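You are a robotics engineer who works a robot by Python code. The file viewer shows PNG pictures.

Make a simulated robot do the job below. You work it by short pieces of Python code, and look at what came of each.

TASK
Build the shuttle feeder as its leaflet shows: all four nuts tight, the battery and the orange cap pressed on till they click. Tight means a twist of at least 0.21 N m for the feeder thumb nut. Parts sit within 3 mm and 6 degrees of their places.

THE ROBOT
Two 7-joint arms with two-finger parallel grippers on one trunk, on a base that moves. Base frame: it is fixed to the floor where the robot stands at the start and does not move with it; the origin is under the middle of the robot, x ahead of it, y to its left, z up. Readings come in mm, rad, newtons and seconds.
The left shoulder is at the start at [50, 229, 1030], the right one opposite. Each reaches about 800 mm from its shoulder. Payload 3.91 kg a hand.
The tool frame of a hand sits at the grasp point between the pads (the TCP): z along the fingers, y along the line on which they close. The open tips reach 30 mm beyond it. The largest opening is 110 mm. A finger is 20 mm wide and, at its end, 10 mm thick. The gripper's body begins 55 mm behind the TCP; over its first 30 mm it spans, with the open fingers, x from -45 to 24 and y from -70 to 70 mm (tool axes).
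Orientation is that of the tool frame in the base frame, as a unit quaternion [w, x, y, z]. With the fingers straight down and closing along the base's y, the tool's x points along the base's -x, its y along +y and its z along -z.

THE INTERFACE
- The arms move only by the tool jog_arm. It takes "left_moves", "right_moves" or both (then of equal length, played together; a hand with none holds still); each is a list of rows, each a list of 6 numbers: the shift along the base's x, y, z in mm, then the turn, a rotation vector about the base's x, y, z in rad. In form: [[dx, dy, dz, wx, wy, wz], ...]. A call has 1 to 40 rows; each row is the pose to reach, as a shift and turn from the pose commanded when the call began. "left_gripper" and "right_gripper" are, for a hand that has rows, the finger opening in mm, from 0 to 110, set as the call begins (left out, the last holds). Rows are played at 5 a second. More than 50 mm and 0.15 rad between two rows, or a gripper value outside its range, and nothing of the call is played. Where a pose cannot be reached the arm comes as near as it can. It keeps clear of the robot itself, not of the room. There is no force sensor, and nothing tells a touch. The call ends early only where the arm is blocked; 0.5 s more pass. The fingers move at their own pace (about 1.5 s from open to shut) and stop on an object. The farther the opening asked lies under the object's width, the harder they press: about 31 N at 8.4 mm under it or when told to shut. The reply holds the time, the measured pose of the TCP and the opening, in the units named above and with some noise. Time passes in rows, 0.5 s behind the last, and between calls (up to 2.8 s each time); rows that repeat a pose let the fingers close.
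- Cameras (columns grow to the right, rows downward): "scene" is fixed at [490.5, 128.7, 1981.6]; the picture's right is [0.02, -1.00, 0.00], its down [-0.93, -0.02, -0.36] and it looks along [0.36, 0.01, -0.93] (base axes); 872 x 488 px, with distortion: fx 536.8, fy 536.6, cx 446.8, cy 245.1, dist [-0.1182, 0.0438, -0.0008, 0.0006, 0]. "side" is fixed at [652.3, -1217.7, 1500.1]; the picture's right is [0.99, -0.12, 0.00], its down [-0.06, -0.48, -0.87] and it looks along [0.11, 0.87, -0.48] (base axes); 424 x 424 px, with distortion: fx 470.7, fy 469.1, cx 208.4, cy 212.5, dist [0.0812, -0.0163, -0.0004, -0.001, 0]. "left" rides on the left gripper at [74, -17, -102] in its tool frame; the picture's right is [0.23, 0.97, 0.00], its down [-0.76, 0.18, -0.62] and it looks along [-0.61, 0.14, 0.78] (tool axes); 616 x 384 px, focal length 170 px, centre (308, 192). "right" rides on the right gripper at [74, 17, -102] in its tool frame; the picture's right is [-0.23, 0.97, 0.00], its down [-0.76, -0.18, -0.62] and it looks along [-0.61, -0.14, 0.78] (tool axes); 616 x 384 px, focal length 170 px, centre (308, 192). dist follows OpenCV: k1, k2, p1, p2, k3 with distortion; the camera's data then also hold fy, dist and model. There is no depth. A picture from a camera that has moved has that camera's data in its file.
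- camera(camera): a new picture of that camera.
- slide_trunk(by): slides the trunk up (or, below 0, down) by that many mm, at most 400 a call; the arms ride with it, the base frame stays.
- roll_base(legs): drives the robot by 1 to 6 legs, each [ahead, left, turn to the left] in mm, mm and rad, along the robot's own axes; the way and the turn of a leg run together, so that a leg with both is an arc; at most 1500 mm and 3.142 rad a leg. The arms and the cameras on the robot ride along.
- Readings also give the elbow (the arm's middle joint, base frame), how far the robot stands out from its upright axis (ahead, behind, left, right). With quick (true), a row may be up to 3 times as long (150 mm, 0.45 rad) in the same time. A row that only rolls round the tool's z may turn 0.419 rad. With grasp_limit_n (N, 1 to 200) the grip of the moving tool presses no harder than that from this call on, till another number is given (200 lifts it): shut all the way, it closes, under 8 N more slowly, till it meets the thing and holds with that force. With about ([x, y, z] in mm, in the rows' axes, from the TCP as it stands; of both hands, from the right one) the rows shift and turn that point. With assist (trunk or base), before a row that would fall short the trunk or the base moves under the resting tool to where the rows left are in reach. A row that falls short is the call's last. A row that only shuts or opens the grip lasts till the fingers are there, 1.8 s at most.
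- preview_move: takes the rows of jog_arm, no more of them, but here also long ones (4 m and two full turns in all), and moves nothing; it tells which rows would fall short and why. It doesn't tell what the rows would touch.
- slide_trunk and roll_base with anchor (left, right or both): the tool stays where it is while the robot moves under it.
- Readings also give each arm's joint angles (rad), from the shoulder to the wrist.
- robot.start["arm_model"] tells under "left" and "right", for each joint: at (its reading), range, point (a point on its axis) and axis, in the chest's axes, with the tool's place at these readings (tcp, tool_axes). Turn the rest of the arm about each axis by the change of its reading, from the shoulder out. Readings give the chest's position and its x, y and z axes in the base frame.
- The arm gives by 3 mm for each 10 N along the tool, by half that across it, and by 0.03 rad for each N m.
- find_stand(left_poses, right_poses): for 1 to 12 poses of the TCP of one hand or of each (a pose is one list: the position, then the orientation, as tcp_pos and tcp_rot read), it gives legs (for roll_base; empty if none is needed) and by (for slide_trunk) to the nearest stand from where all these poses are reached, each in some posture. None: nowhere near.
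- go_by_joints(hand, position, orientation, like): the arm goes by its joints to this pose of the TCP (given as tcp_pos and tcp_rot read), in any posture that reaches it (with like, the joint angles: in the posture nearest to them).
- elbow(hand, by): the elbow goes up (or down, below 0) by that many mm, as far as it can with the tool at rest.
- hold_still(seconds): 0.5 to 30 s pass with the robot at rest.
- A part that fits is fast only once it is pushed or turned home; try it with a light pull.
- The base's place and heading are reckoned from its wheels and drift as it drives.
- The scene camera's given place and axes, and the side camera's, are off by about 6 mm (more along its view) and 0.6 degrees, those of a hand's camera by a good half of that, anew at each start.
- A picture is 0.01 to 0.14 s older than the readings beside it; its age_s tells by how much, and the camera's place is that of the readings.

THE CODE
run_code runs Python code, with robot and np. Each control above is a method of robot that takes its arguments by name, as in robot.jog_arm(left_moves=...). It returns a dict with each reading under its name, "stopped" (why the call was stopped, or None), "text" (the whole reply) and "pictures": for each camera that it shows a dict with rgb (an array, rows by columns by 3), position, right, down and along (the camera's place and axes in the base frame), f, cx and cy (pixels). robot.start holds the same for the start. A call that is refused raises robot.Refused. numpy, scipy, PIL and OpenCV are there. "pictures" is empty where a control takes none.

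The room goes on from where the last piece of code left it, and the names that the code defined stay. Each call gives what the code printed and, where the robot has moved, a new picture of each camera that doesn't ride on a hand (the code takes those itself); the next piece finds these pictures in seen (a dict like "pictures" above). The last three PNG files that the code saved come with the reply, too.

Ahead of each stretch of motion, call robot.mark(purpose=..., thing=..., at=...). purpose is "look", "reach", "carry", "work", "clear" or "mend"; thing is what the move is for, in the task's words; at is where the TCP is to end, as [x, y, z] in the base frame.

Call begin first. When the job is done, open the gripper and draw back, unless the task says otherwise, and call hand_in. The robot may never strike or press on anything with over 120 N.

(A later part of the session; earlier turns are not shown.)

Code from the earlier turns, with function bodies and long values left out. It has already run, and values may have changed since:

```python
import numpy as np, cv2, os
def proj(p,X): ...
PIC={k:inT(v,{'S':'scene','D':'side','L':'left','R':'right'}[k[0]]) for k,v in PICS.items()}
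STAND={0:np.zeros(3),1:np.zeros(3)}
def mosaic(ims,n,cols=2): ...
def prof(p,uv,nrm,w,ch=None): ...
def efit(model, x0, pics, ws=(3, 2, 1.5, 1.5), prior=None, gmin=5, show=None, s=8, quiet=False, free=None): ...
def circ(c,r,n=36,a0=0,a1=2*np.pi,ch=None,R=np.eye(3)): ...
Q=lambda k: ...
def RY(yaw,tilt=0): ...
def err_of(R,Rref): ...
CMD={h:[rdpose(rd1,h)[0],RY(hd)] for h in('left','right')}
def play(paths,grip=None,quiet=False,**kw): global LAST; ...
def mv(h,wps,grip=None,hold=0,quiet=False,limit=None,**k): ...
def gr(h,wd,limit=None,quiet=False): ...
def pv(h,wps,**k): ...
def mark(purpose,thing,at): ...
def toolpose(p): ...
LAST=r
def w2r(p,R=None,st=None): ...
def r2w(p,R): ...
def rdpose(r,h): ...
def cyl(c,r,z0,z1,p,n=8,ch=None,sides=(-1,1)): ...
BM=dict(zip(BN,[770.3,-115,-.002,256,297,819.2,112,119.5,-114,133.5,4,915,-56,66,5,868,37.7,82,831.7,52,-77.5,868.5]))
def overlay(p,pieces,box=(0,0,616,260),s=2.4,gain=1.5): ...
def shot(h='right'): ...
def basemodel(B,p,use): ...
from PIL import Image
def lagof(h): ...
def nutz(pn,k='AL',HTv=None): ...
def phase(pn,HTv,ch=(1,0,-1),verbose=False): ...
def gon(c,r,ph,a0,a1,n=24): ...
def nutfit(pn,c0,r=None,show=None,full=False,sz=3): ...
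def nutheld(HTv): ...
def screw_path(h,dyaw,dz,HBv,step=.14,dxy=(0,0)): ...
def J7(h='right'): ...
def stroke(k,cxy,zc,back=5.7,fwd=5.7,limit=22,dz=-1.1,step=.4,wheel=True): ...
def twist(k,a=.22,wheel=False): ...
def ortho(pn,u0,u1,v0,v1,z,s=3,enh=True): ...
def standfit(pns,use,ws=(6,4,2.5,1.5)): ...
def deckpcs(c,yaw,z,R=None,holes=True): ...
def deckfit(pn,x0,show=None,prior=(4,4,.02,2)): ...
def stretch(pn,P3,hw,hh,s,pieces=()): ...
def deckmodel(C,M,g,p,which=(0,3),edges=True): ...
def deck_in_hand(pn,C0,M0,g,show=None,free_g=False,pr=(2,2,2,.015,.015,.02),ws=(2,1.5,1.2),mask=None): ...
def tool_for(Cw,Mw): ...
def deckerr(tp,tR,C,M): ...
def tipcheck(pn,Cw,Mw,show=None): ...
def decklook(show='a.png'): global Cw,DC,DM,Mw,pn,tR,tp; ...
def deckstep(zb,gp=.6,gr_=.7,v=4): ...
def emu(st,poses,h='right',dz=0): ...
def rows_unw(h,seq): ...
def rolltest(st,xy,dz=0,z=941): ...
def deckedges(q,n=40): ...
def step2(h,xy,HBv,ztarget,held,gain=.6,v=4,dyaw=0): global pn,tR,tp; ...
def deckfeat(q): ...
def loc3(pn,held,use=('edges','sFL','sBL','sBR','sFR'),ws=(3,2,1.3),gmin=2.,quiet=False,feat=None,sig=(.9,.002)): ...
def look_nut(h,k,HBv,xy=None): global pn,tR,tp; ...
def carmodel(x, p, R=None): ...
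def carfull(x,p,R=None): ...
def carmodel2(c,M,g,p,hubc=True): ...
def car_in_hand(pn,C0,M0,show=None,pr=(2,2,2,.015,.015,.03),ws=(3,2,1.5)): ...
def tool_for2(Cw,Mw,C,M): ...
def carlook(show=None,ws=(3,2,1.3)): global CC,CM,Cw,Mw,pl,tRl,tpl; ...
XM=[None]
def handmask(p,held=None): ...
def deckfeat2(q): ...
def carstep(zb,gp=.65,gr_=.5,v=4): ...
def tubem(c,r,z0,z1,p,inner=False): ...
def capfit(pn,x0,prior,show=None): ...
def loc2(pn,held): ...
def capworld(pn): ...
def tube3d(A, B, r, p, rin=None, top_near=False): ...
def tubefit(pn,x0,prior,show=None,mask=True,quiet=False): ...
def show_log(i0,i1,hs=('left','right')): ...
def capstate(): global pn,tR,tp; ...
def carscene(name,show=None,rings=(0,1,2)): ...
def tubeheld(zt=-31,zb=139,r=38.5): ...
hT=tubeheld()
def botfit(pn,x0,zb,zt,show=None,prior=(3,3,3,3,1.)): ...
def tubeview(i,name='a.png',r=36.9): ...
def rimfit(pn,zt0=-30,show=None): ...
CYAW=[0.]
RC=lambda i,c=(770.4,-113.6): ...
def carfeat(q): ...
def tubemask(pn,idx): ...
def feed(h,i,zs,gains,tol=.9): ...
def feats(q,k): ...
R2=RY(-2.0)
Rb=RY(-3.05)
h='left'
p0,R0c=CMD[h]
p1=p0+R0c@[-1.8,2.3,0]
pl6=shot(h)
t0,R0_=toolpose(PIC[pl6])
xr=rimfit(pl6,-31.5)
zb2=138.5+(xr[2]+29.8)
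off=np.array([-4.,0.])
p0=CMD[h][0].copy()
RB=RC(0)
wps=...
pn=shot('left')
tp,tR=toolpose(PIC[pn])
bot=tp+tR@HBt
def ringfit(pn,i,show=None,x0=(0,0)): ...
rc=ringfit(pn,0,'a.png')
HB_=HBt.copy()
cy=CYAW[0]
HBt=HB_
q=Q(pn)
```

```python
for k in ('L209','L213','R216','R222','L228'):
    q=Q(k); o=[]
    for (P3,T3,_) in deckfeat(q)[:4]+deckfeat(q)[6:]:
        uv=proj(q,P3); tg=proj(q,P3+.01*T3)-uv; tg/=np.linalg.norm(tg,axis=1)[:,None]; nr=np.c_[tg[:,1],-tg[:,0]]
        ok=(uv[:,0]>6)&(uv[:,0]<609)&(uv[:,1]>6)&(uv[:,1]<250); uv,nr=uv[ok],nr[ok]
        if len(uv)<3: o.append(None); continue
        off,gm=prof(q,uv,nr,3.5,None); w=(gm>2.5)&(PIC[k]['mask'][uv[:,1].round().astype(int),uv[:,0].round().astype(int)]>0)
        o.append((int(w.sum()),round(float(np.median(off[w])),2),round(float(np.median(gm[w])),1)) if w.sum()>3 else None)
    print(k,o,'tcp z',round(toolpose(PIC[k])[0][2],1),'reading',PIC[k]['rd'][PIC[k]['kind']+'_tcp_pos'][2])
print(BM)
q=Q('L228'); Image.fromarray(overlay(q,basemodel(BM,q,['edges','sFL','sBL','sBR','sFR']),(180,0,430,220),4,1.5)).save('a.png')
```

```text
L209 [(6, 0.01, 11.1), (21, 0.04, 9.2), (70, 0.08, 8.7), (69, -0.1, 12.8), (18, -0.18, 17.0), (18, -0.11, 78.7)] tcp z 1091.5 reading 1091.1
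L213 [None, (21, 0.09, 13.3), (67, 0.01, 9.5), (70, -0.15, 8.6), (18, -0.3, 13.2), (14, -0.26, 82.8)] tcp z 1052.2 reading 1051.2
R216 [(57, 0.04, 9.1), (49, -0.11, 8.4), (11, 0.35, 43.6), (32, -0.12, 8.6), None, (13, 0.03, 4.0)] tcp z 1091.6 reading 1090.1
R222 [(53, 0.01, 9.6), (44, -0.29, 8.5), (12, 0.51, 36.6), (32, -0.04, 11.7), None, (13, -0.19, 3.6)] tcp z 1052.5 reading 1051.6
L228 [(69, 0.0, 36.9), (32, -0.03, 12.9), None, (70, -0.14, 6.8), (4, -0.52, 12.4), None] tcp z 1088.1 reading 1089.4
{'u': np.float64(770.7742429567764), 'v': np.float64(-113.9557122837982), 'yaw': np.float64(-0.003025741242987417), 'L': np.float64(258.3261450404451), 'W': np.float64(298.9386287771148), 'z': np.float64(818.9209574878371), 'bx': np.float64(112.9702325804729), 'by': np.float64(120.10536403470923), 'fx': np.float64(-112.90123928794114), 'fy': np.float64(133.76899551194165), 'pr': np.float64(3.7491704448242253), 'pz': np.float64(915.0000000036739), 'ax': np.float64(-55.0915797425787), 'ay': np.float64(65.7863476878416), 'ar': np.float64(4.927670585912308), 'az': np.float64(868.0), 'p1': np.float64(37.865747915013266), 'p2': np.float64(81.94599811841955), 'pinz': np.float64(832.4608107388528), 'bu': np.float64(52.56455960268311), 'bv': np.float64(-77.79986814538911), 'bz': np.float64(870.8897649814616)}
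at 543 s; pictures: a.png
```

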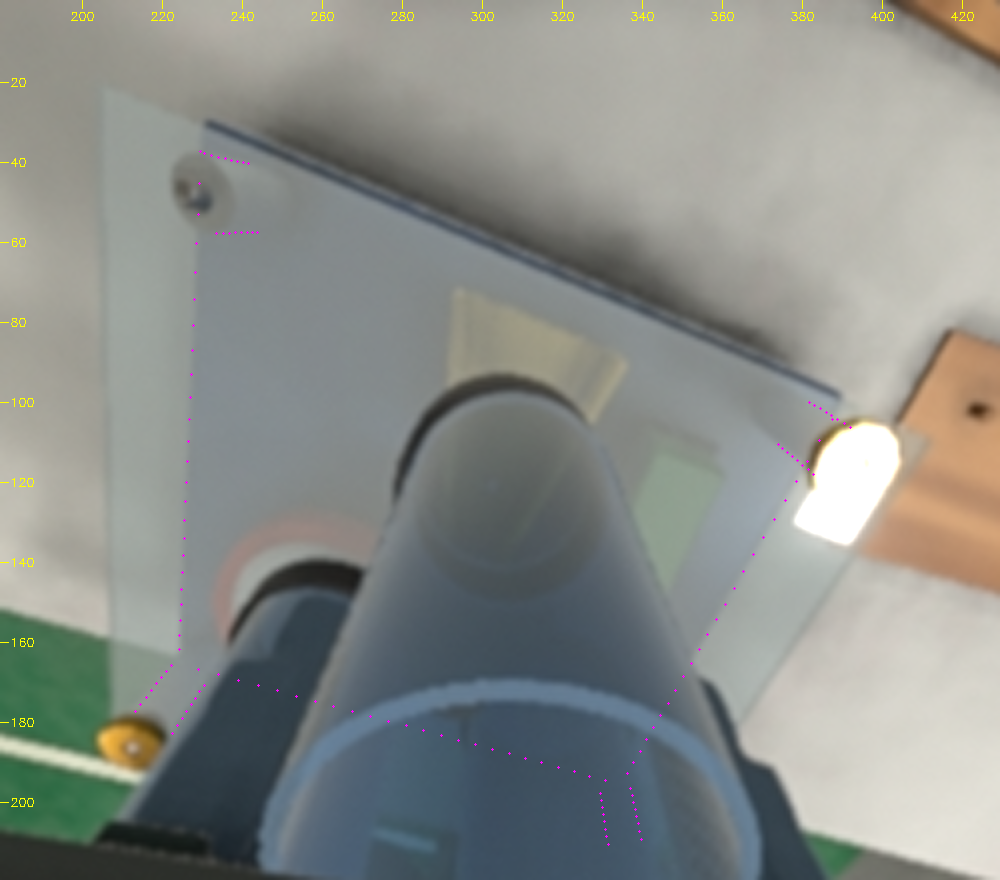

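```python
raw={h:w2r(*CMD[h]) for h in CMD}; STAND[8]=STAND[7]+[3.,-.5,0]; CUR=8
for h in CMD: CMD[h]=list(r2w(*raw[h]))
def step3(h,i,z,gain,v,tgt):
    global pn,tp,tR,rc
    b=tp+tR@HBt; e=(rc+tgt-b[:2])*gain; p0,R0_=CMD[h]; dz=z-b[2]
    mv(h,[(p0+np.r_[e,dz*.45],None,v),(p0+np.r_[e,dz],None,v*.8)],rnd=2)
    pn=shot(h); tubemask(pn,[1,2]); tp,tR=loc2(pn,hT); rc=ringfit(pn,i); b=tp+tR@HBt; print('tcp-cmd',tp-CMD[h][0],'tilt',err_of(tR,CMD[h][1])*1e3); return b
tg=np.array([-.4,0])
b=step3('left',0,939.5,.75,4.5,tg)
b=step3('left',0,933.8,.65,3,tg)
tubeview(0)
```

```text
L pos [ 830.1  -113.63 1078.8 ] d [ 4.93  0.05 -2.08] yaw -3.046 rerr [ 1.5 -4.2  4.4] w 70.9 J [1.883, 0.253, -1.485, 1.689, 1.892, -1.693, -1.583] elb [ 773.  177. 1224.]
t 543.8 chest [ 436.3  -111.93 1129.5 ] stopped None
loc L229 own-mu [-0.99 -0.11 -0.19 -5.57 -0.01 -1.12] sd [0.44 0.63 0.23] n 249 med 0.15
fit [-0.093, 0.646, -0.461] sd [0.27 0.14 0.22] n 54 med px 0.09
L229 ring [ 830.3  -113.61] tube-ring [-0.6  -0.74] z 940.5
tcp-cmd [ 4.42  0.06 -2.88] tilt [-5.29 -1.9   2.59]
L pos [ 830.95 -112.64 1071.8 ] d [ 5.64  0.55 -2.38] yaw -3.046 rerr [ 1.5 -4.2  4.4] w 70.9 J [1.873, 0.257, -1.492, 1.698, 1.88, -1.684, -1.581] elb [ 774.  179. 1220.]
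t 544.9 chest [ 436.34 -111.84 1129.5 ] stopped None
loc L230 own-mu [-1.15 -0.12 -0.02 -5.27 -0.37 -1.71] sd [0.42 0.61 0.22] n 247 med 0.13
fit [-0.092, 0.588, -0.347] sd [0.26 0.12 0.21] n 55 med px 0.05
L230 ring [ 830.3  -113.67] tube-ring [-0.14  0.11] z 934.3
tcp-cmd [ 4.73  0.42 -2.43] tilt [-5.66 -2.01  3.25]
at 545 s; pictures: scene, side, a.png
```

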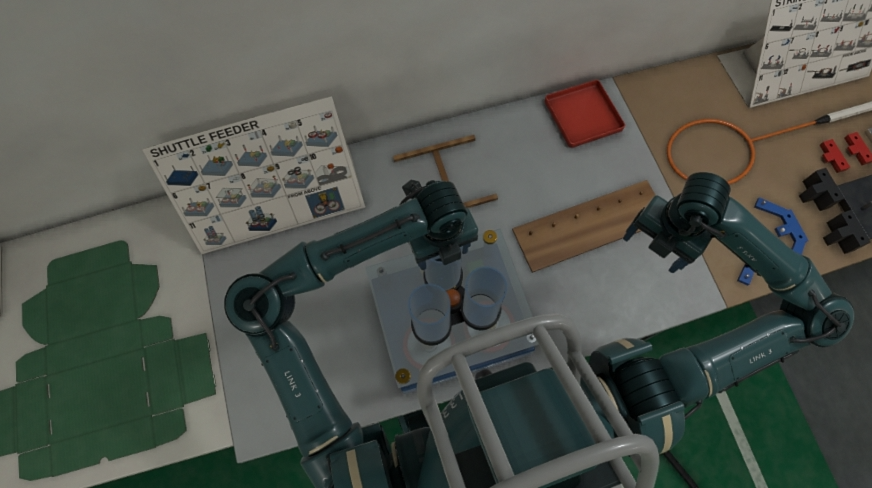

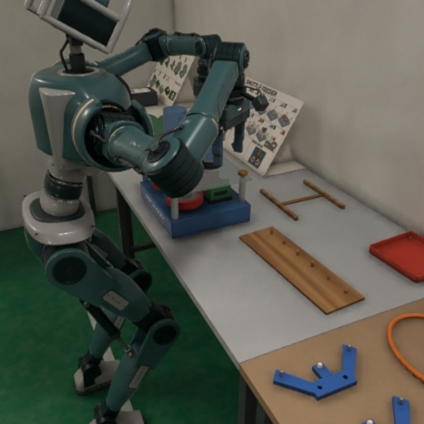

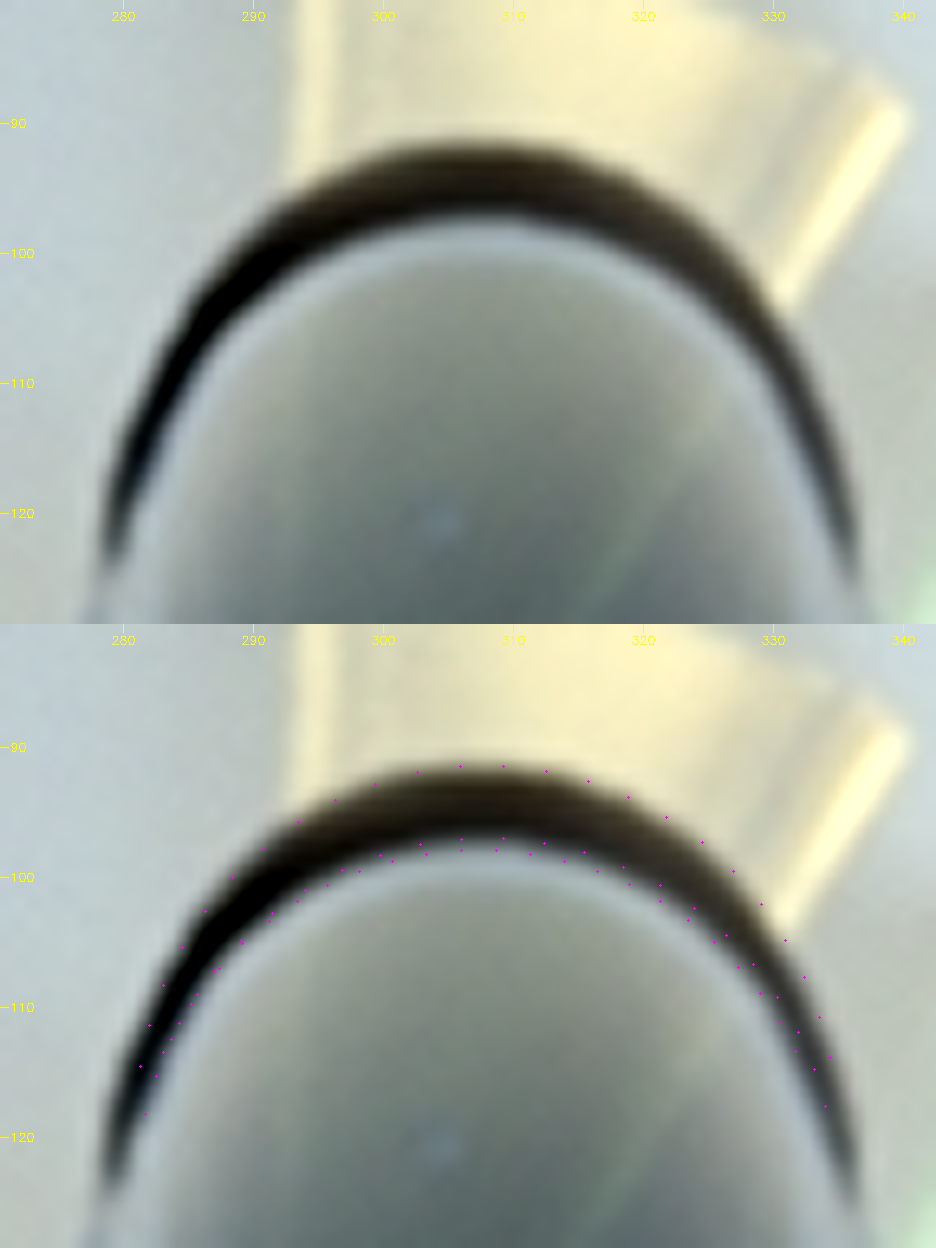

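```python
b=step3('left',0,927.5,1.,3,tg)
if b[2]<929.8:
    b=step3('left',0,910.3,.6,7,tg)
rimfit(pn,-30.8); tubeview(0)
```

```text
L pos [ 830.73 -112.99 1069.2 ] d [5.68 0.31 1.77] yaw -3.046 rerr [-4.4 -3.5  4.4] w 70.9 J [1.88, 0.258, -1.508, 1.702, 1.883, -1.667, -1.585] elb [ 772.  179. 1224.]
t 545.8 chest [ 437.37 -111.23 1129.3 ] stopped None
loc L231 own-mu [-0.96 -0.23 -0.3  -3.47 -0.63 -1.26] sd [0.43 0.65 0.23] n 242 med 0.13
fit [0.131, 0.648, -0.531] sd [0.29 0.14 0.24] n 53 med px 0.11
L231 ring [ 830.53 -113.61] tube-ring [-0.05 -0.53] z 931.0
tcp-cmd [5.05 0.11 1.09] tilt [-6.82 -3.88  3.53]
fit [-0.663, 0.422, -30.819] sd [0.3  0.99 0.88] n 4 med px 0.32
at 546 s; pictures: scene, side, a.png
```

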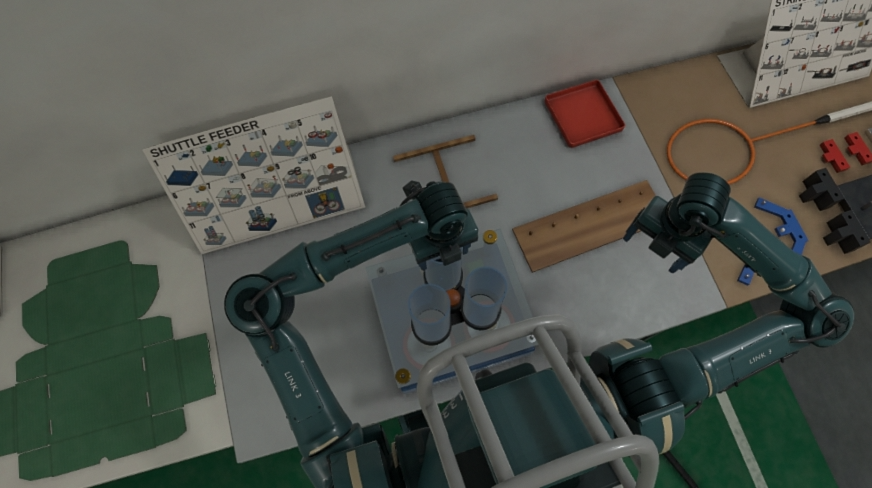

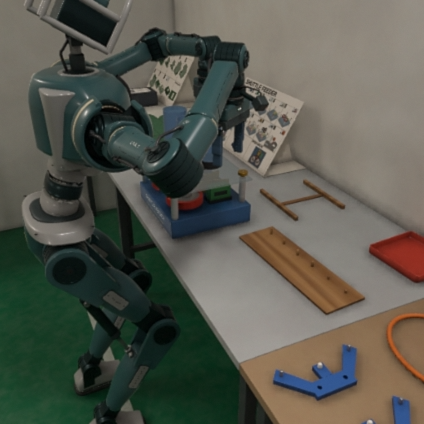

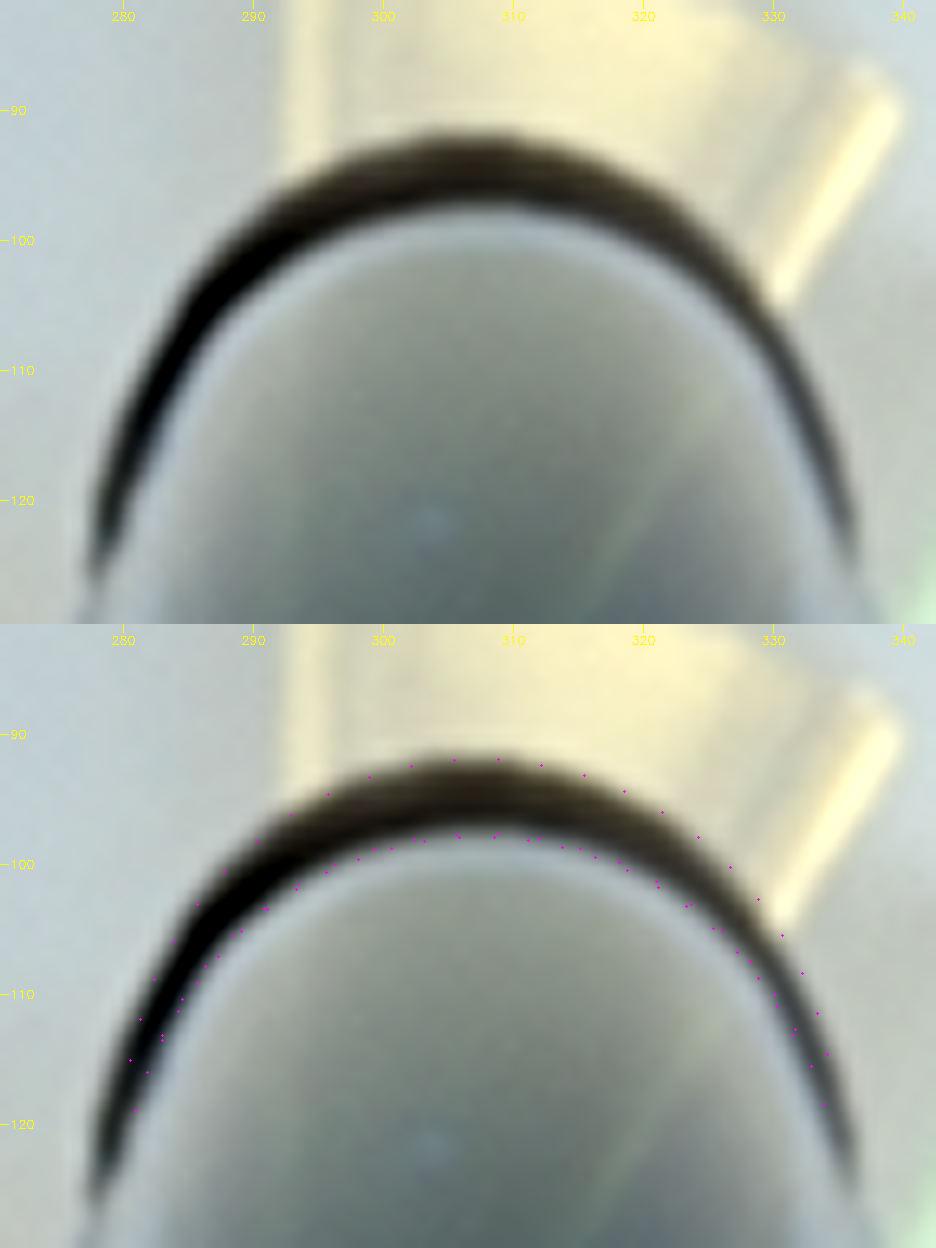

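```python
h='left'; p0,R0_=CMD[h]; p0=p0.copy()
XM[0]=None
for k,zb_,zt_ in (('L211',138.5,-29.8),('L230',137.5,-30.8),('L231',137.5,-30.8)): botfit(k,[-.6,.7,0,.3,36.85],zb_,zt_,prior=(.3,.2,3,3,.1))
play({h:[(p0+[0,.2,3.],R0_),(p0+[-.3,.7,4.6],R0_),(p0+[-.3,.7,4.],R0_),(p0+[-.3,.7,2.],R0_),(p0+[-.3,.7,0.3],R0_)]})
pn=shot(h); tubemask(pn,[1,2]); tp,tR=loc2(pn,hT); rc=ringfit(pn,0); b=tp+tR@HBt; print('tcp-cmd',tp-CMD[h][0],'tilt',err_of(tR,CMD[h][1])*1e3)
if b[2]<929.4:
    b=step3('left',0,909.8,.5,7,tg+[0,.3])
tubeview(0)
```

```text
fit [-0.359, 0.663, 0.488, -0.024, 36.825] sd [0.33 0.18 0.23 0.2  0.1 ] n 58 med px 0.31
fit [-0.214, 0.722, 0.335, -0.252, 36.866] sd [0.38 0.17 0.14 0.14 0.1 ] n 60 med px 0.13
fit [-0.154, 0.623, 0.303, -0.248, 36.874] sd [0.4  0.19 0.14 0.14 0.1 ] n 60 med px 0.12
L pos [ 830.26 -113.79 1069.5 ] d [ 5.52 -1.18  1.77] yaw -3.044 rerr [-4.9 -7.5  6.4] w 70.9 J [1.878, 0.26, -1.504, 1.709, 1.881, -1.665, -1.578] elb [ 772.  181. 1223.]
t 547.2 chest [ 437.4  -111.13 1129.3 ] stopped None
loc L232 own-mu [-1.88 -0.17 -0.27 -5.48 -2.77 -1.53] sd [0.44 0.6  0.22] n 277 med 0.16
fit [-0.287, 0.778, -0.44] sd [0.27 0.13 0.22] n 55 med px 0.1
L232 ring [ 830.11 -113.48] tube-ring [-0.47 -0.93] z 930.8
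tcp-cmd [ 3.8  -0.28  0.54] tilt [-11.03  -8.99   4.35]
at 547 s; pictures: scene, side, a.png
```

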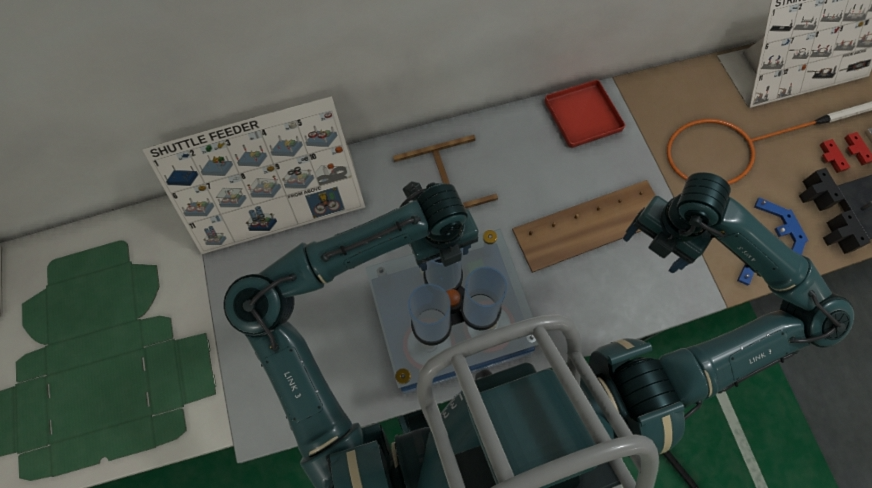

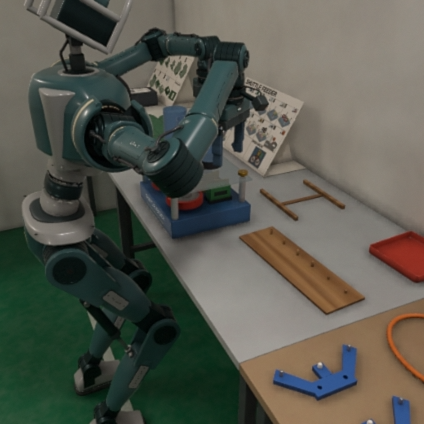

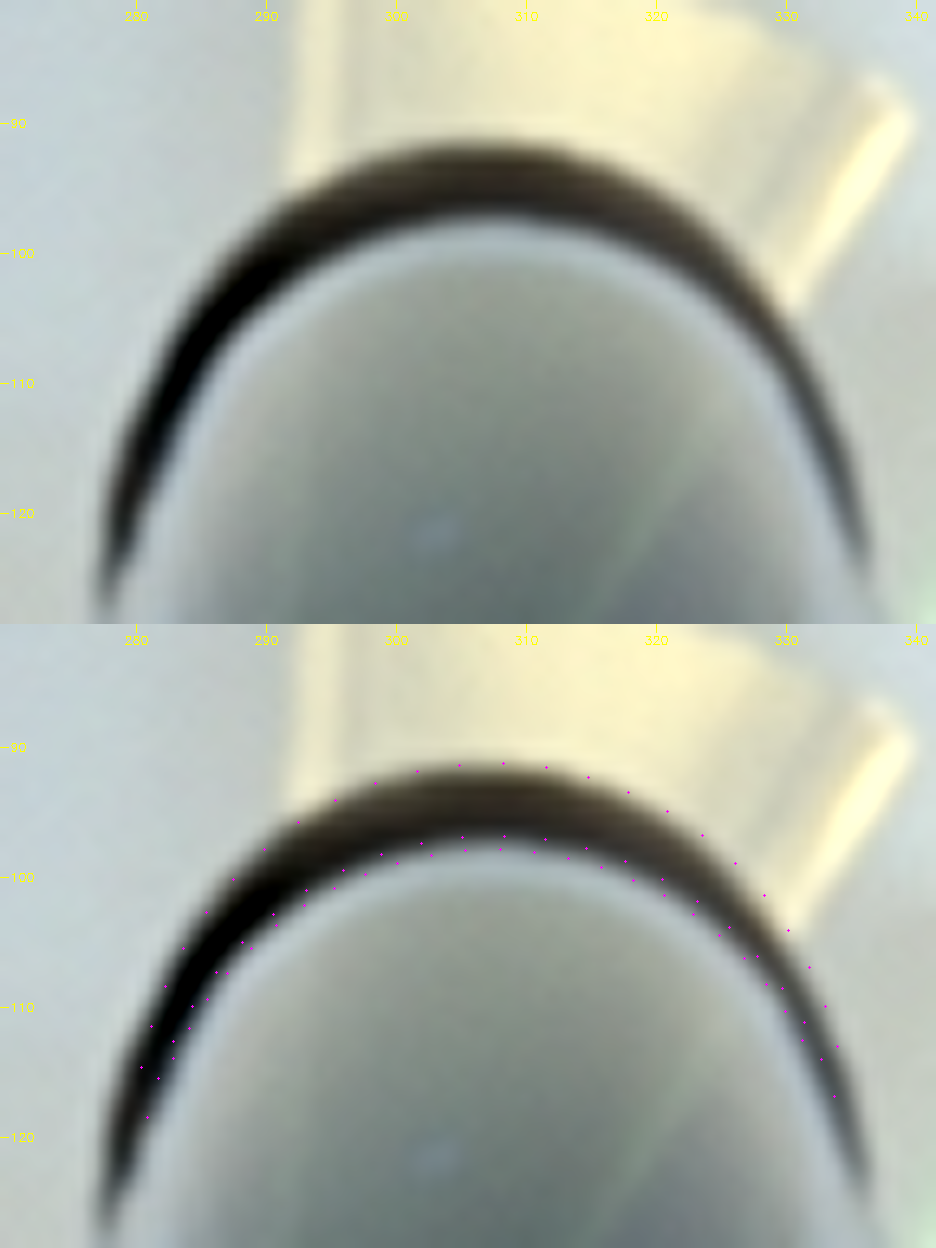

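```python
h='left'; p0,R0_=CMD[h]; p0=p0.copy()
mark('mend','tube',np.r_[RB,1050])
play({h:[(p0+[0,.2,3.5],R0_),(p0+[-.2,.9,6.5],R0_),(p0+[-.2,1.,6.5],R0_),(p0+[-.2,1.,5.],R0_)]})
pn=shot(h); tubemask(pn,[1,2]); tp,tR=loc2(pn,hT); rc=ringfit(pn,0); b=tp+tR@HBt; print('tcp-cmd',tp-CMD[h][0],'tilt',err_of(tR,CMD[h][1])*1e3)
tubeview(0)
```

```text
L pos [ 829.95 -110.85 1070.6 ] d [ 5.4   0.75 -2.13] yaw -3.048 rerr [-0.4 -4.   2.4] w 70.9 J [1.88, 0.26, -1.501, 1.702, 1.887, -1.676, -1.583] elb [ 772.  181. 1223.]
t 548.4 chest [ 437.88 -111.29 1129.2 ] stopped None
loc L233 own-mu [ -1.56  12.69   0.9  -39.52  -4.74   1.94] sd [0.44 1.07 0.3 ] n 252 med 0.16
fit [0.047, 5.386, -0.645] sd [0.33 0.12 0.28] n 51 med px 0.07
L233 ring [ 830.44 -108.87] tube-ring [-0.58  1.24] z 934.4
tcp-cmd [ 4.51  9.38 -0.93] tilt [-39.3   -6.86   4.36]
at 548 s; pictures: scene, side, a.png
```

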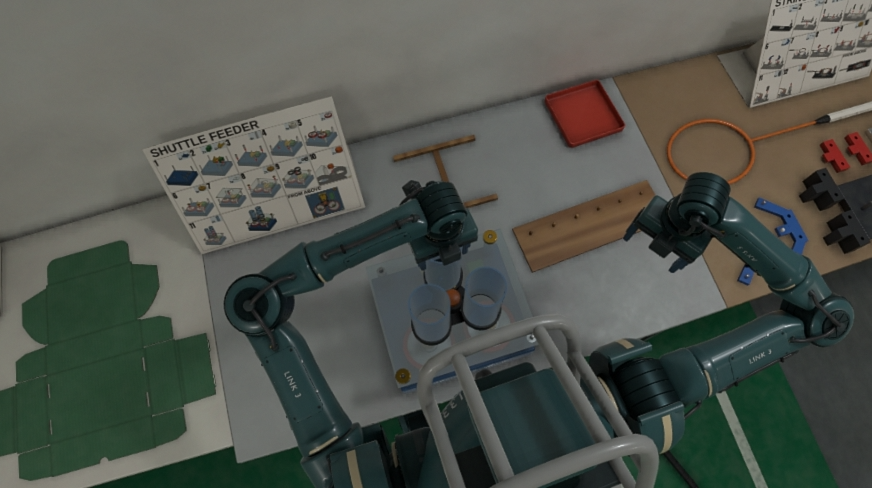

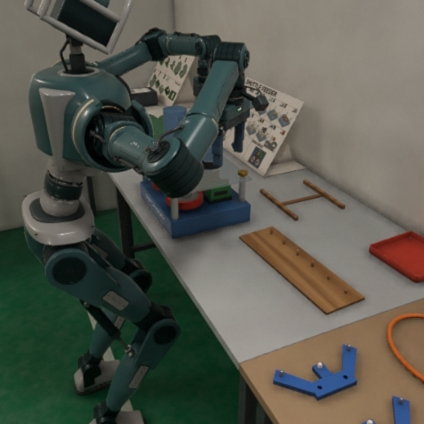

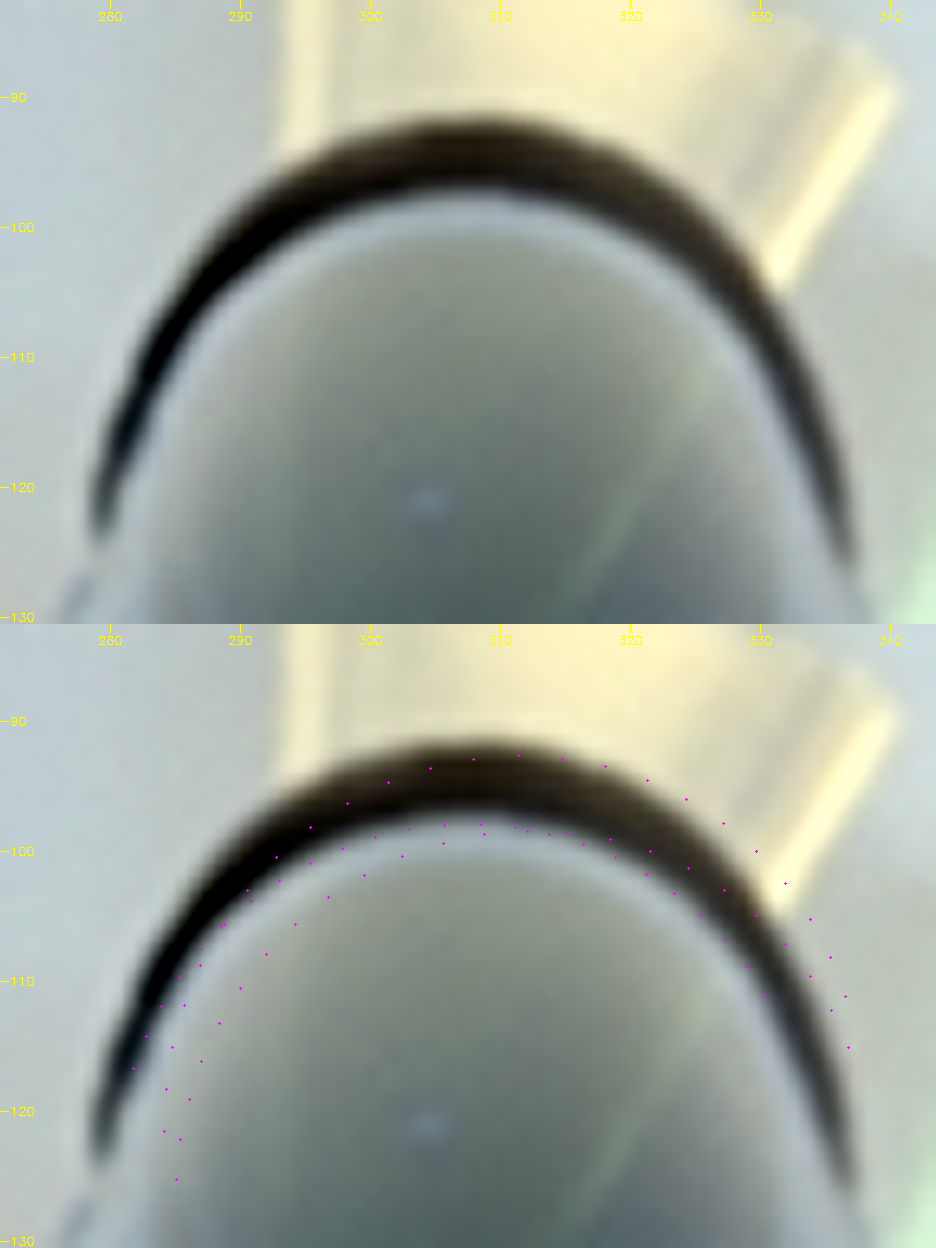

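```python
def loc2(pn,held):
    best=None
    for ws in ((4,2.5,1.6,1.3),(2.5,1.6,1.3),(6,4,2,1.3)):
        t_,R_=loc3(pn,held,feat=carfeat,ws=ws,quiet=True); t1,R1=rdpose(PIC[pn]['rd'],PIC[pn]['kind'])
        c=np.linalg.norm(t_-t1)+200*np.linalg.norm(err_of(R_,R1))
        if best is None or c<best[0]: best=(c,PIC[pn]['own'].copy())
    PIC[pn]['own']=best[1]; print('loc cost',round(best[0],2)); return toolpose(PIC[pn])
tp,tR=loc2(pn,hT); rc=ringfit(pn,0); b=tp+tR@HBt; print('tcp-cmd',tp-CMD['left'][0],'tilt',err_of(tR,CMD['left'][1])*1e3)
tubeview(0)
```

```text
loc cost 2.65
fit [-0.05, 0.739, -0.412] sd [0.3  0.12 0.25] n 52 med px 0.07
L233 ring [ 830.35 -113.52] tube-ring [-0.45  0.51] z 933.2
tcp-cmd [ 4.69 -0.64 -2.06] tilt [-5.5  -5.85  3.1 ]
at 548 s; pictures: a.png
```

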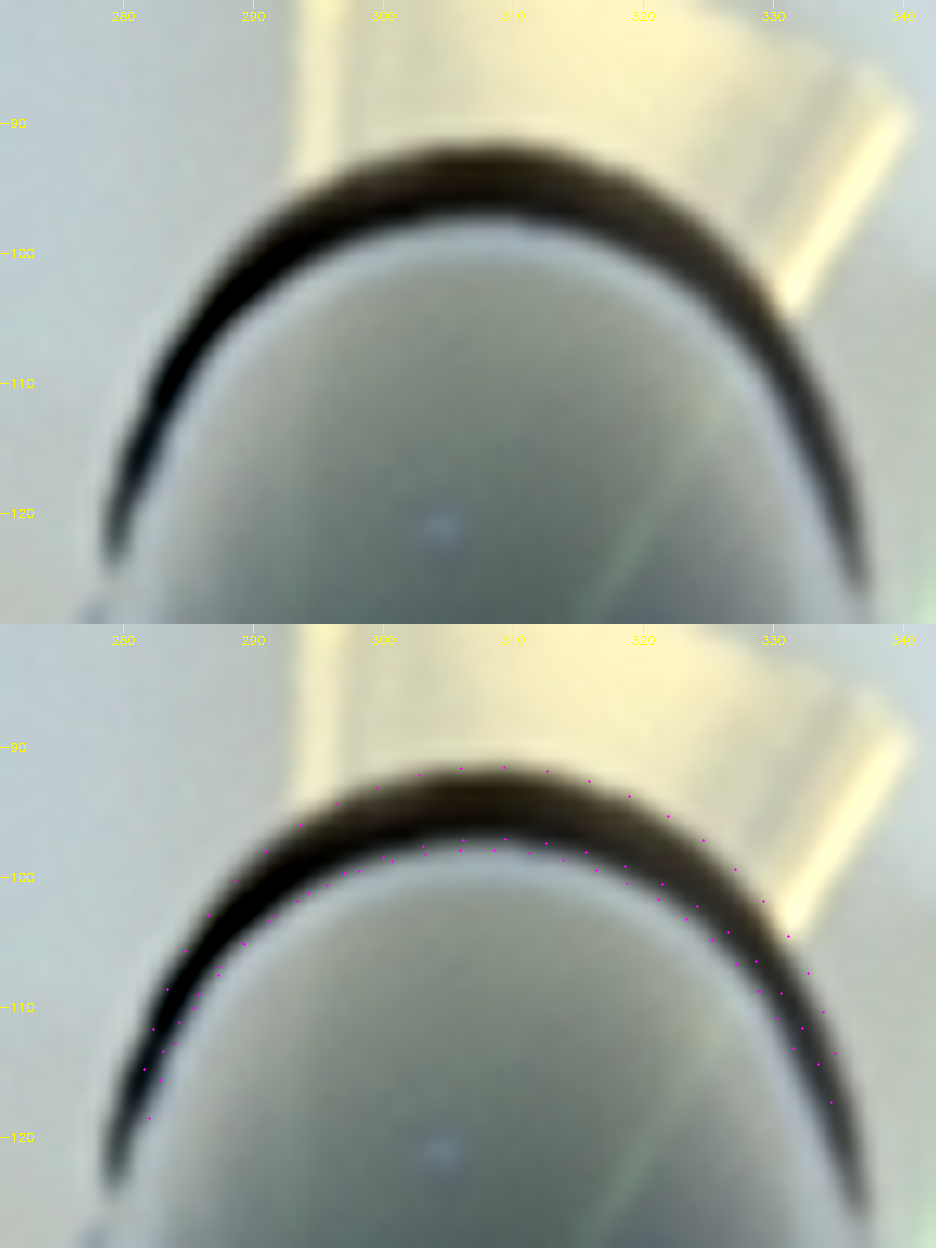

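```python
h='left'; p0,R0_=CMD[h]; p0=p0.copy()
mark('carry','tube',np.r_[RB,1050])
mv(h,[(p0+[-.2,0,-5.5],None,2)])
pn=shot(h); tubemask(pn,[1,2]); tp,tR=loc2(pn,hT); rc=ringfit(pn,0); b=tp+tR@HBt; print('tcp-cmd',tp-CMD[h][0],'tilt',err_of(tR,CMD[h][1])*1e3)
if b[2]<929.4:
    b=step3('left',0,909.5,.5,7,tg+[-.2,.3])
tubeview(0)
```

```text
L pos [ 830.12 -111.95 1069.4 ] d [ 5.77 -0.35  2.17] yaw -3.046 rerr [-1.1 -9.9  4.4] w 70.9 J [1.876, 0.262, -1.503, 1.712, 1.878, -1.67, -1.578] elb [ 771.  177. 1222.]
t 549.3 chest [ 437.44 -111.35 1129.4 ] stopped None
loc cost 3.18
fit [-0.404, 0.815, -0.331] sd [0.28 0.11 0.23] n 54 med px 0.09
L234 ring [ 829.99 -113.44] tube-ring [-0.6   0.63] z 930.8
tcp-cmd [ 4.15 -0.32  1.04] tilt [-6.41 -7.57  2.79]
at 549 s; pictures: scene, side, a.png
```

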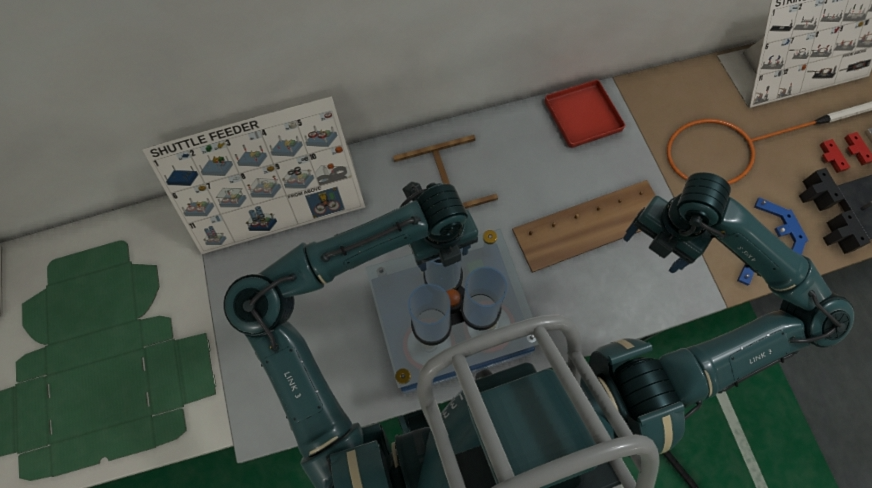

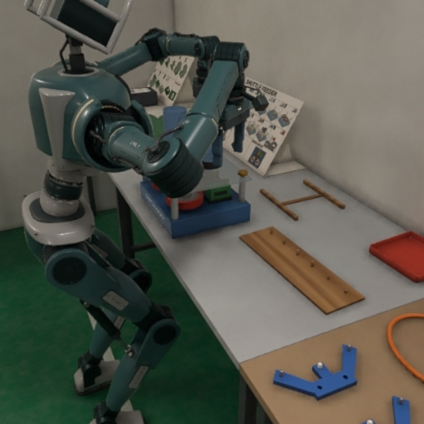

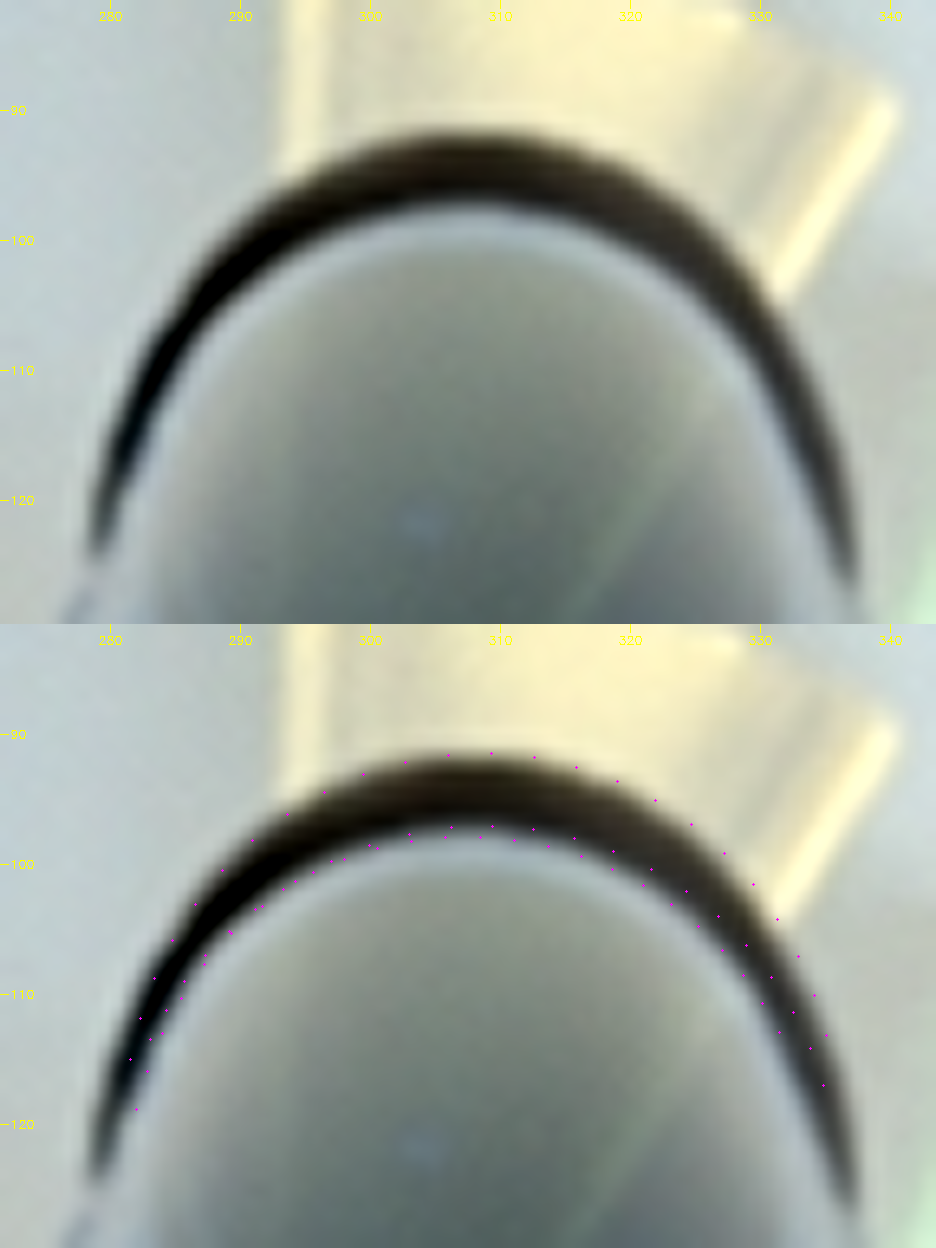

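```python
h='left'; p0,R0_=CMD[h]; p0=p0.copy()
mark('mend','tube',np.r_[RB,1050])
play({h:[(p0+[-.2,0,3.5],R0_),(p0+[-.9,0,6.8],R0_),(p0+[-1.,0,6.8],R0_),(p0+[-1.,0,5.],R0_)]})
pn=shot(h); tubemask(pn,[1,2]); tp,tR=loc2(pn,hT); rc=ringfit(pn,0); b=tp+tR@HBt; print('tcp-cmd',tp-CMD[h][0],'tilt',err_of(tR,CMD[h][1])*1e3)
ims=[]
for k in ('L211','L212','L234',pn):
    a=PIC[k]['f32'][84:130,272:344]; a=np.clip((a/200)**.7*255,0,255).astype(np.uint8); ims.append(cv2.resize(a,None,fx=8,fy=8,interpolation=cv2.INTER_CUBIC))
mosaic(ims,'a.png',2)
```

```text
L pos [ 828.22 -111.34 1070.9 ] d [ 4.87  0.26 -1.33] yaw -3.048 rerr [-0.2 -2.   2.4] w 70.9 J [1.878, 0.262, -1.497, 1.71, 1.885, -1.677, -1.576] elb [ 771.  177. 1222.]
t 550.4 chest [ 437.88 -111.29 1129.2 ] stopped None
loc cost 2.3
fit [-0.251, 0.656, -0.406] sd [0.24 0.1  0.19] n 58 med px 0.07
L235 ring [ 830.15 -113.6 ] tube-ring [-2.65  0.78] z 932.7
tcp-cmd [ 4.25 -0.45 -2.03] tilt [-5.53 -0.39  3.4 ]
at 550 s; pictures: scene, side, a.png
```

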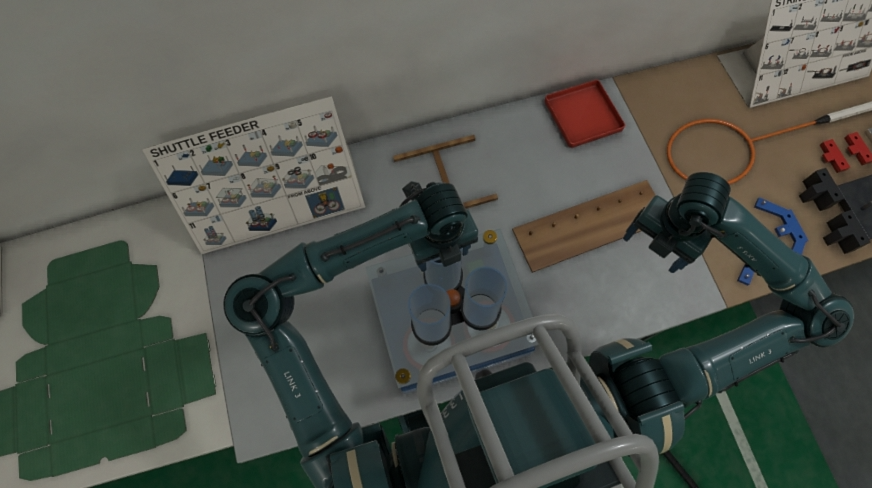

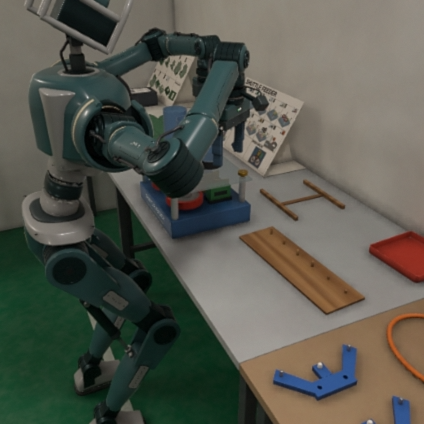

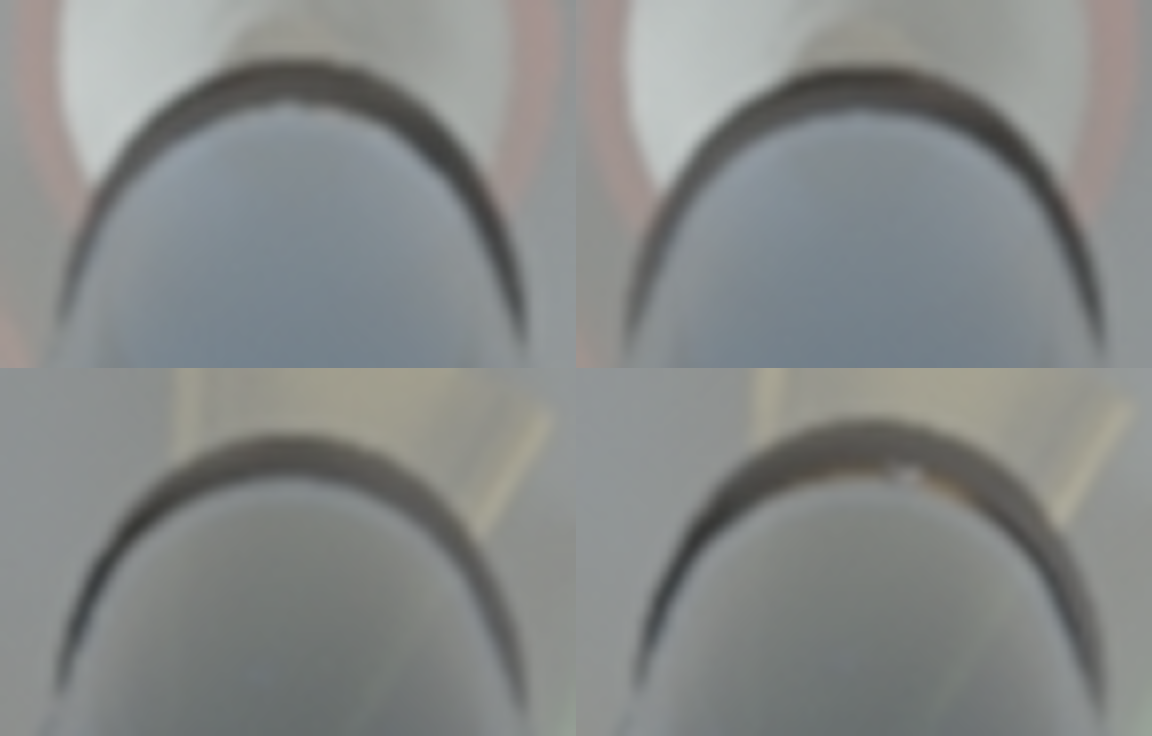

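```python
h='left'; p0,R0_=CMD[h]; p0=p0.copy()
mark('carry','tube',np.r_[RB,1050])
play({h:[(p0+[.8,-.3,-.6],R0_)]*2})
pn=shot(h); tubemask(pn,[1,2]); tp,tR=loc2(pn,hT); rc=ringfit(pn,0); b=tp+tR@HBt; print('tcp-cmd',tp-CMD[h][0],'tilt',err_of(tR,CMD[h][1])*1e3)
tg=np.array([-1.55,.35])
if np.linalg.norm(b[:2]-rc-tg)<.6:
    p0=CMD[h][0].copy(); mv(h,[(p0+[0,0,-4.3],None,2)])
    pn=shot(h); tubemask(pn,[1,2]); tp,tR=loc2(pn,hT); rc=ringfit(pn,0); b=tp+tR@HBt; print('tcp-cmd',tp-CMD[h][0],'tilt',err_of(tR,CMD[h][1])*1e3)
    if b[2]<929.4:
        b=step3('left',0,909.5,.3,7,tg)
tubeview(0)
```

```text
L pos [ 829.21 -112.5  1069.3 ] d [ 5.06 -0.6  -2.33] yaw -3.046 rerr [-0.2 -2.   4.4] w 70.9 J [1.876, 0.264, -1.497, 1.707, 1.883, -1.677, -1.58] elb [ 777.  183. 1223.]
t 550.9 chest [ 437.88 -111.29 1129.2 ] stopped None
loc cost 1.95
fit [-0.176, 0.602, -0.44] sd [0.28 0.1  0.23] n 54 med px 0.07
L236 ring [ 830.22 -113.66] tube-ring [-1.51  1.  ] z 932.1
tcp-cmd [ 4.36 -0.05 -2.02] tilt [-5.03 -2.63  3.16]
at 551 s; pictures: scene, side, a.png
```

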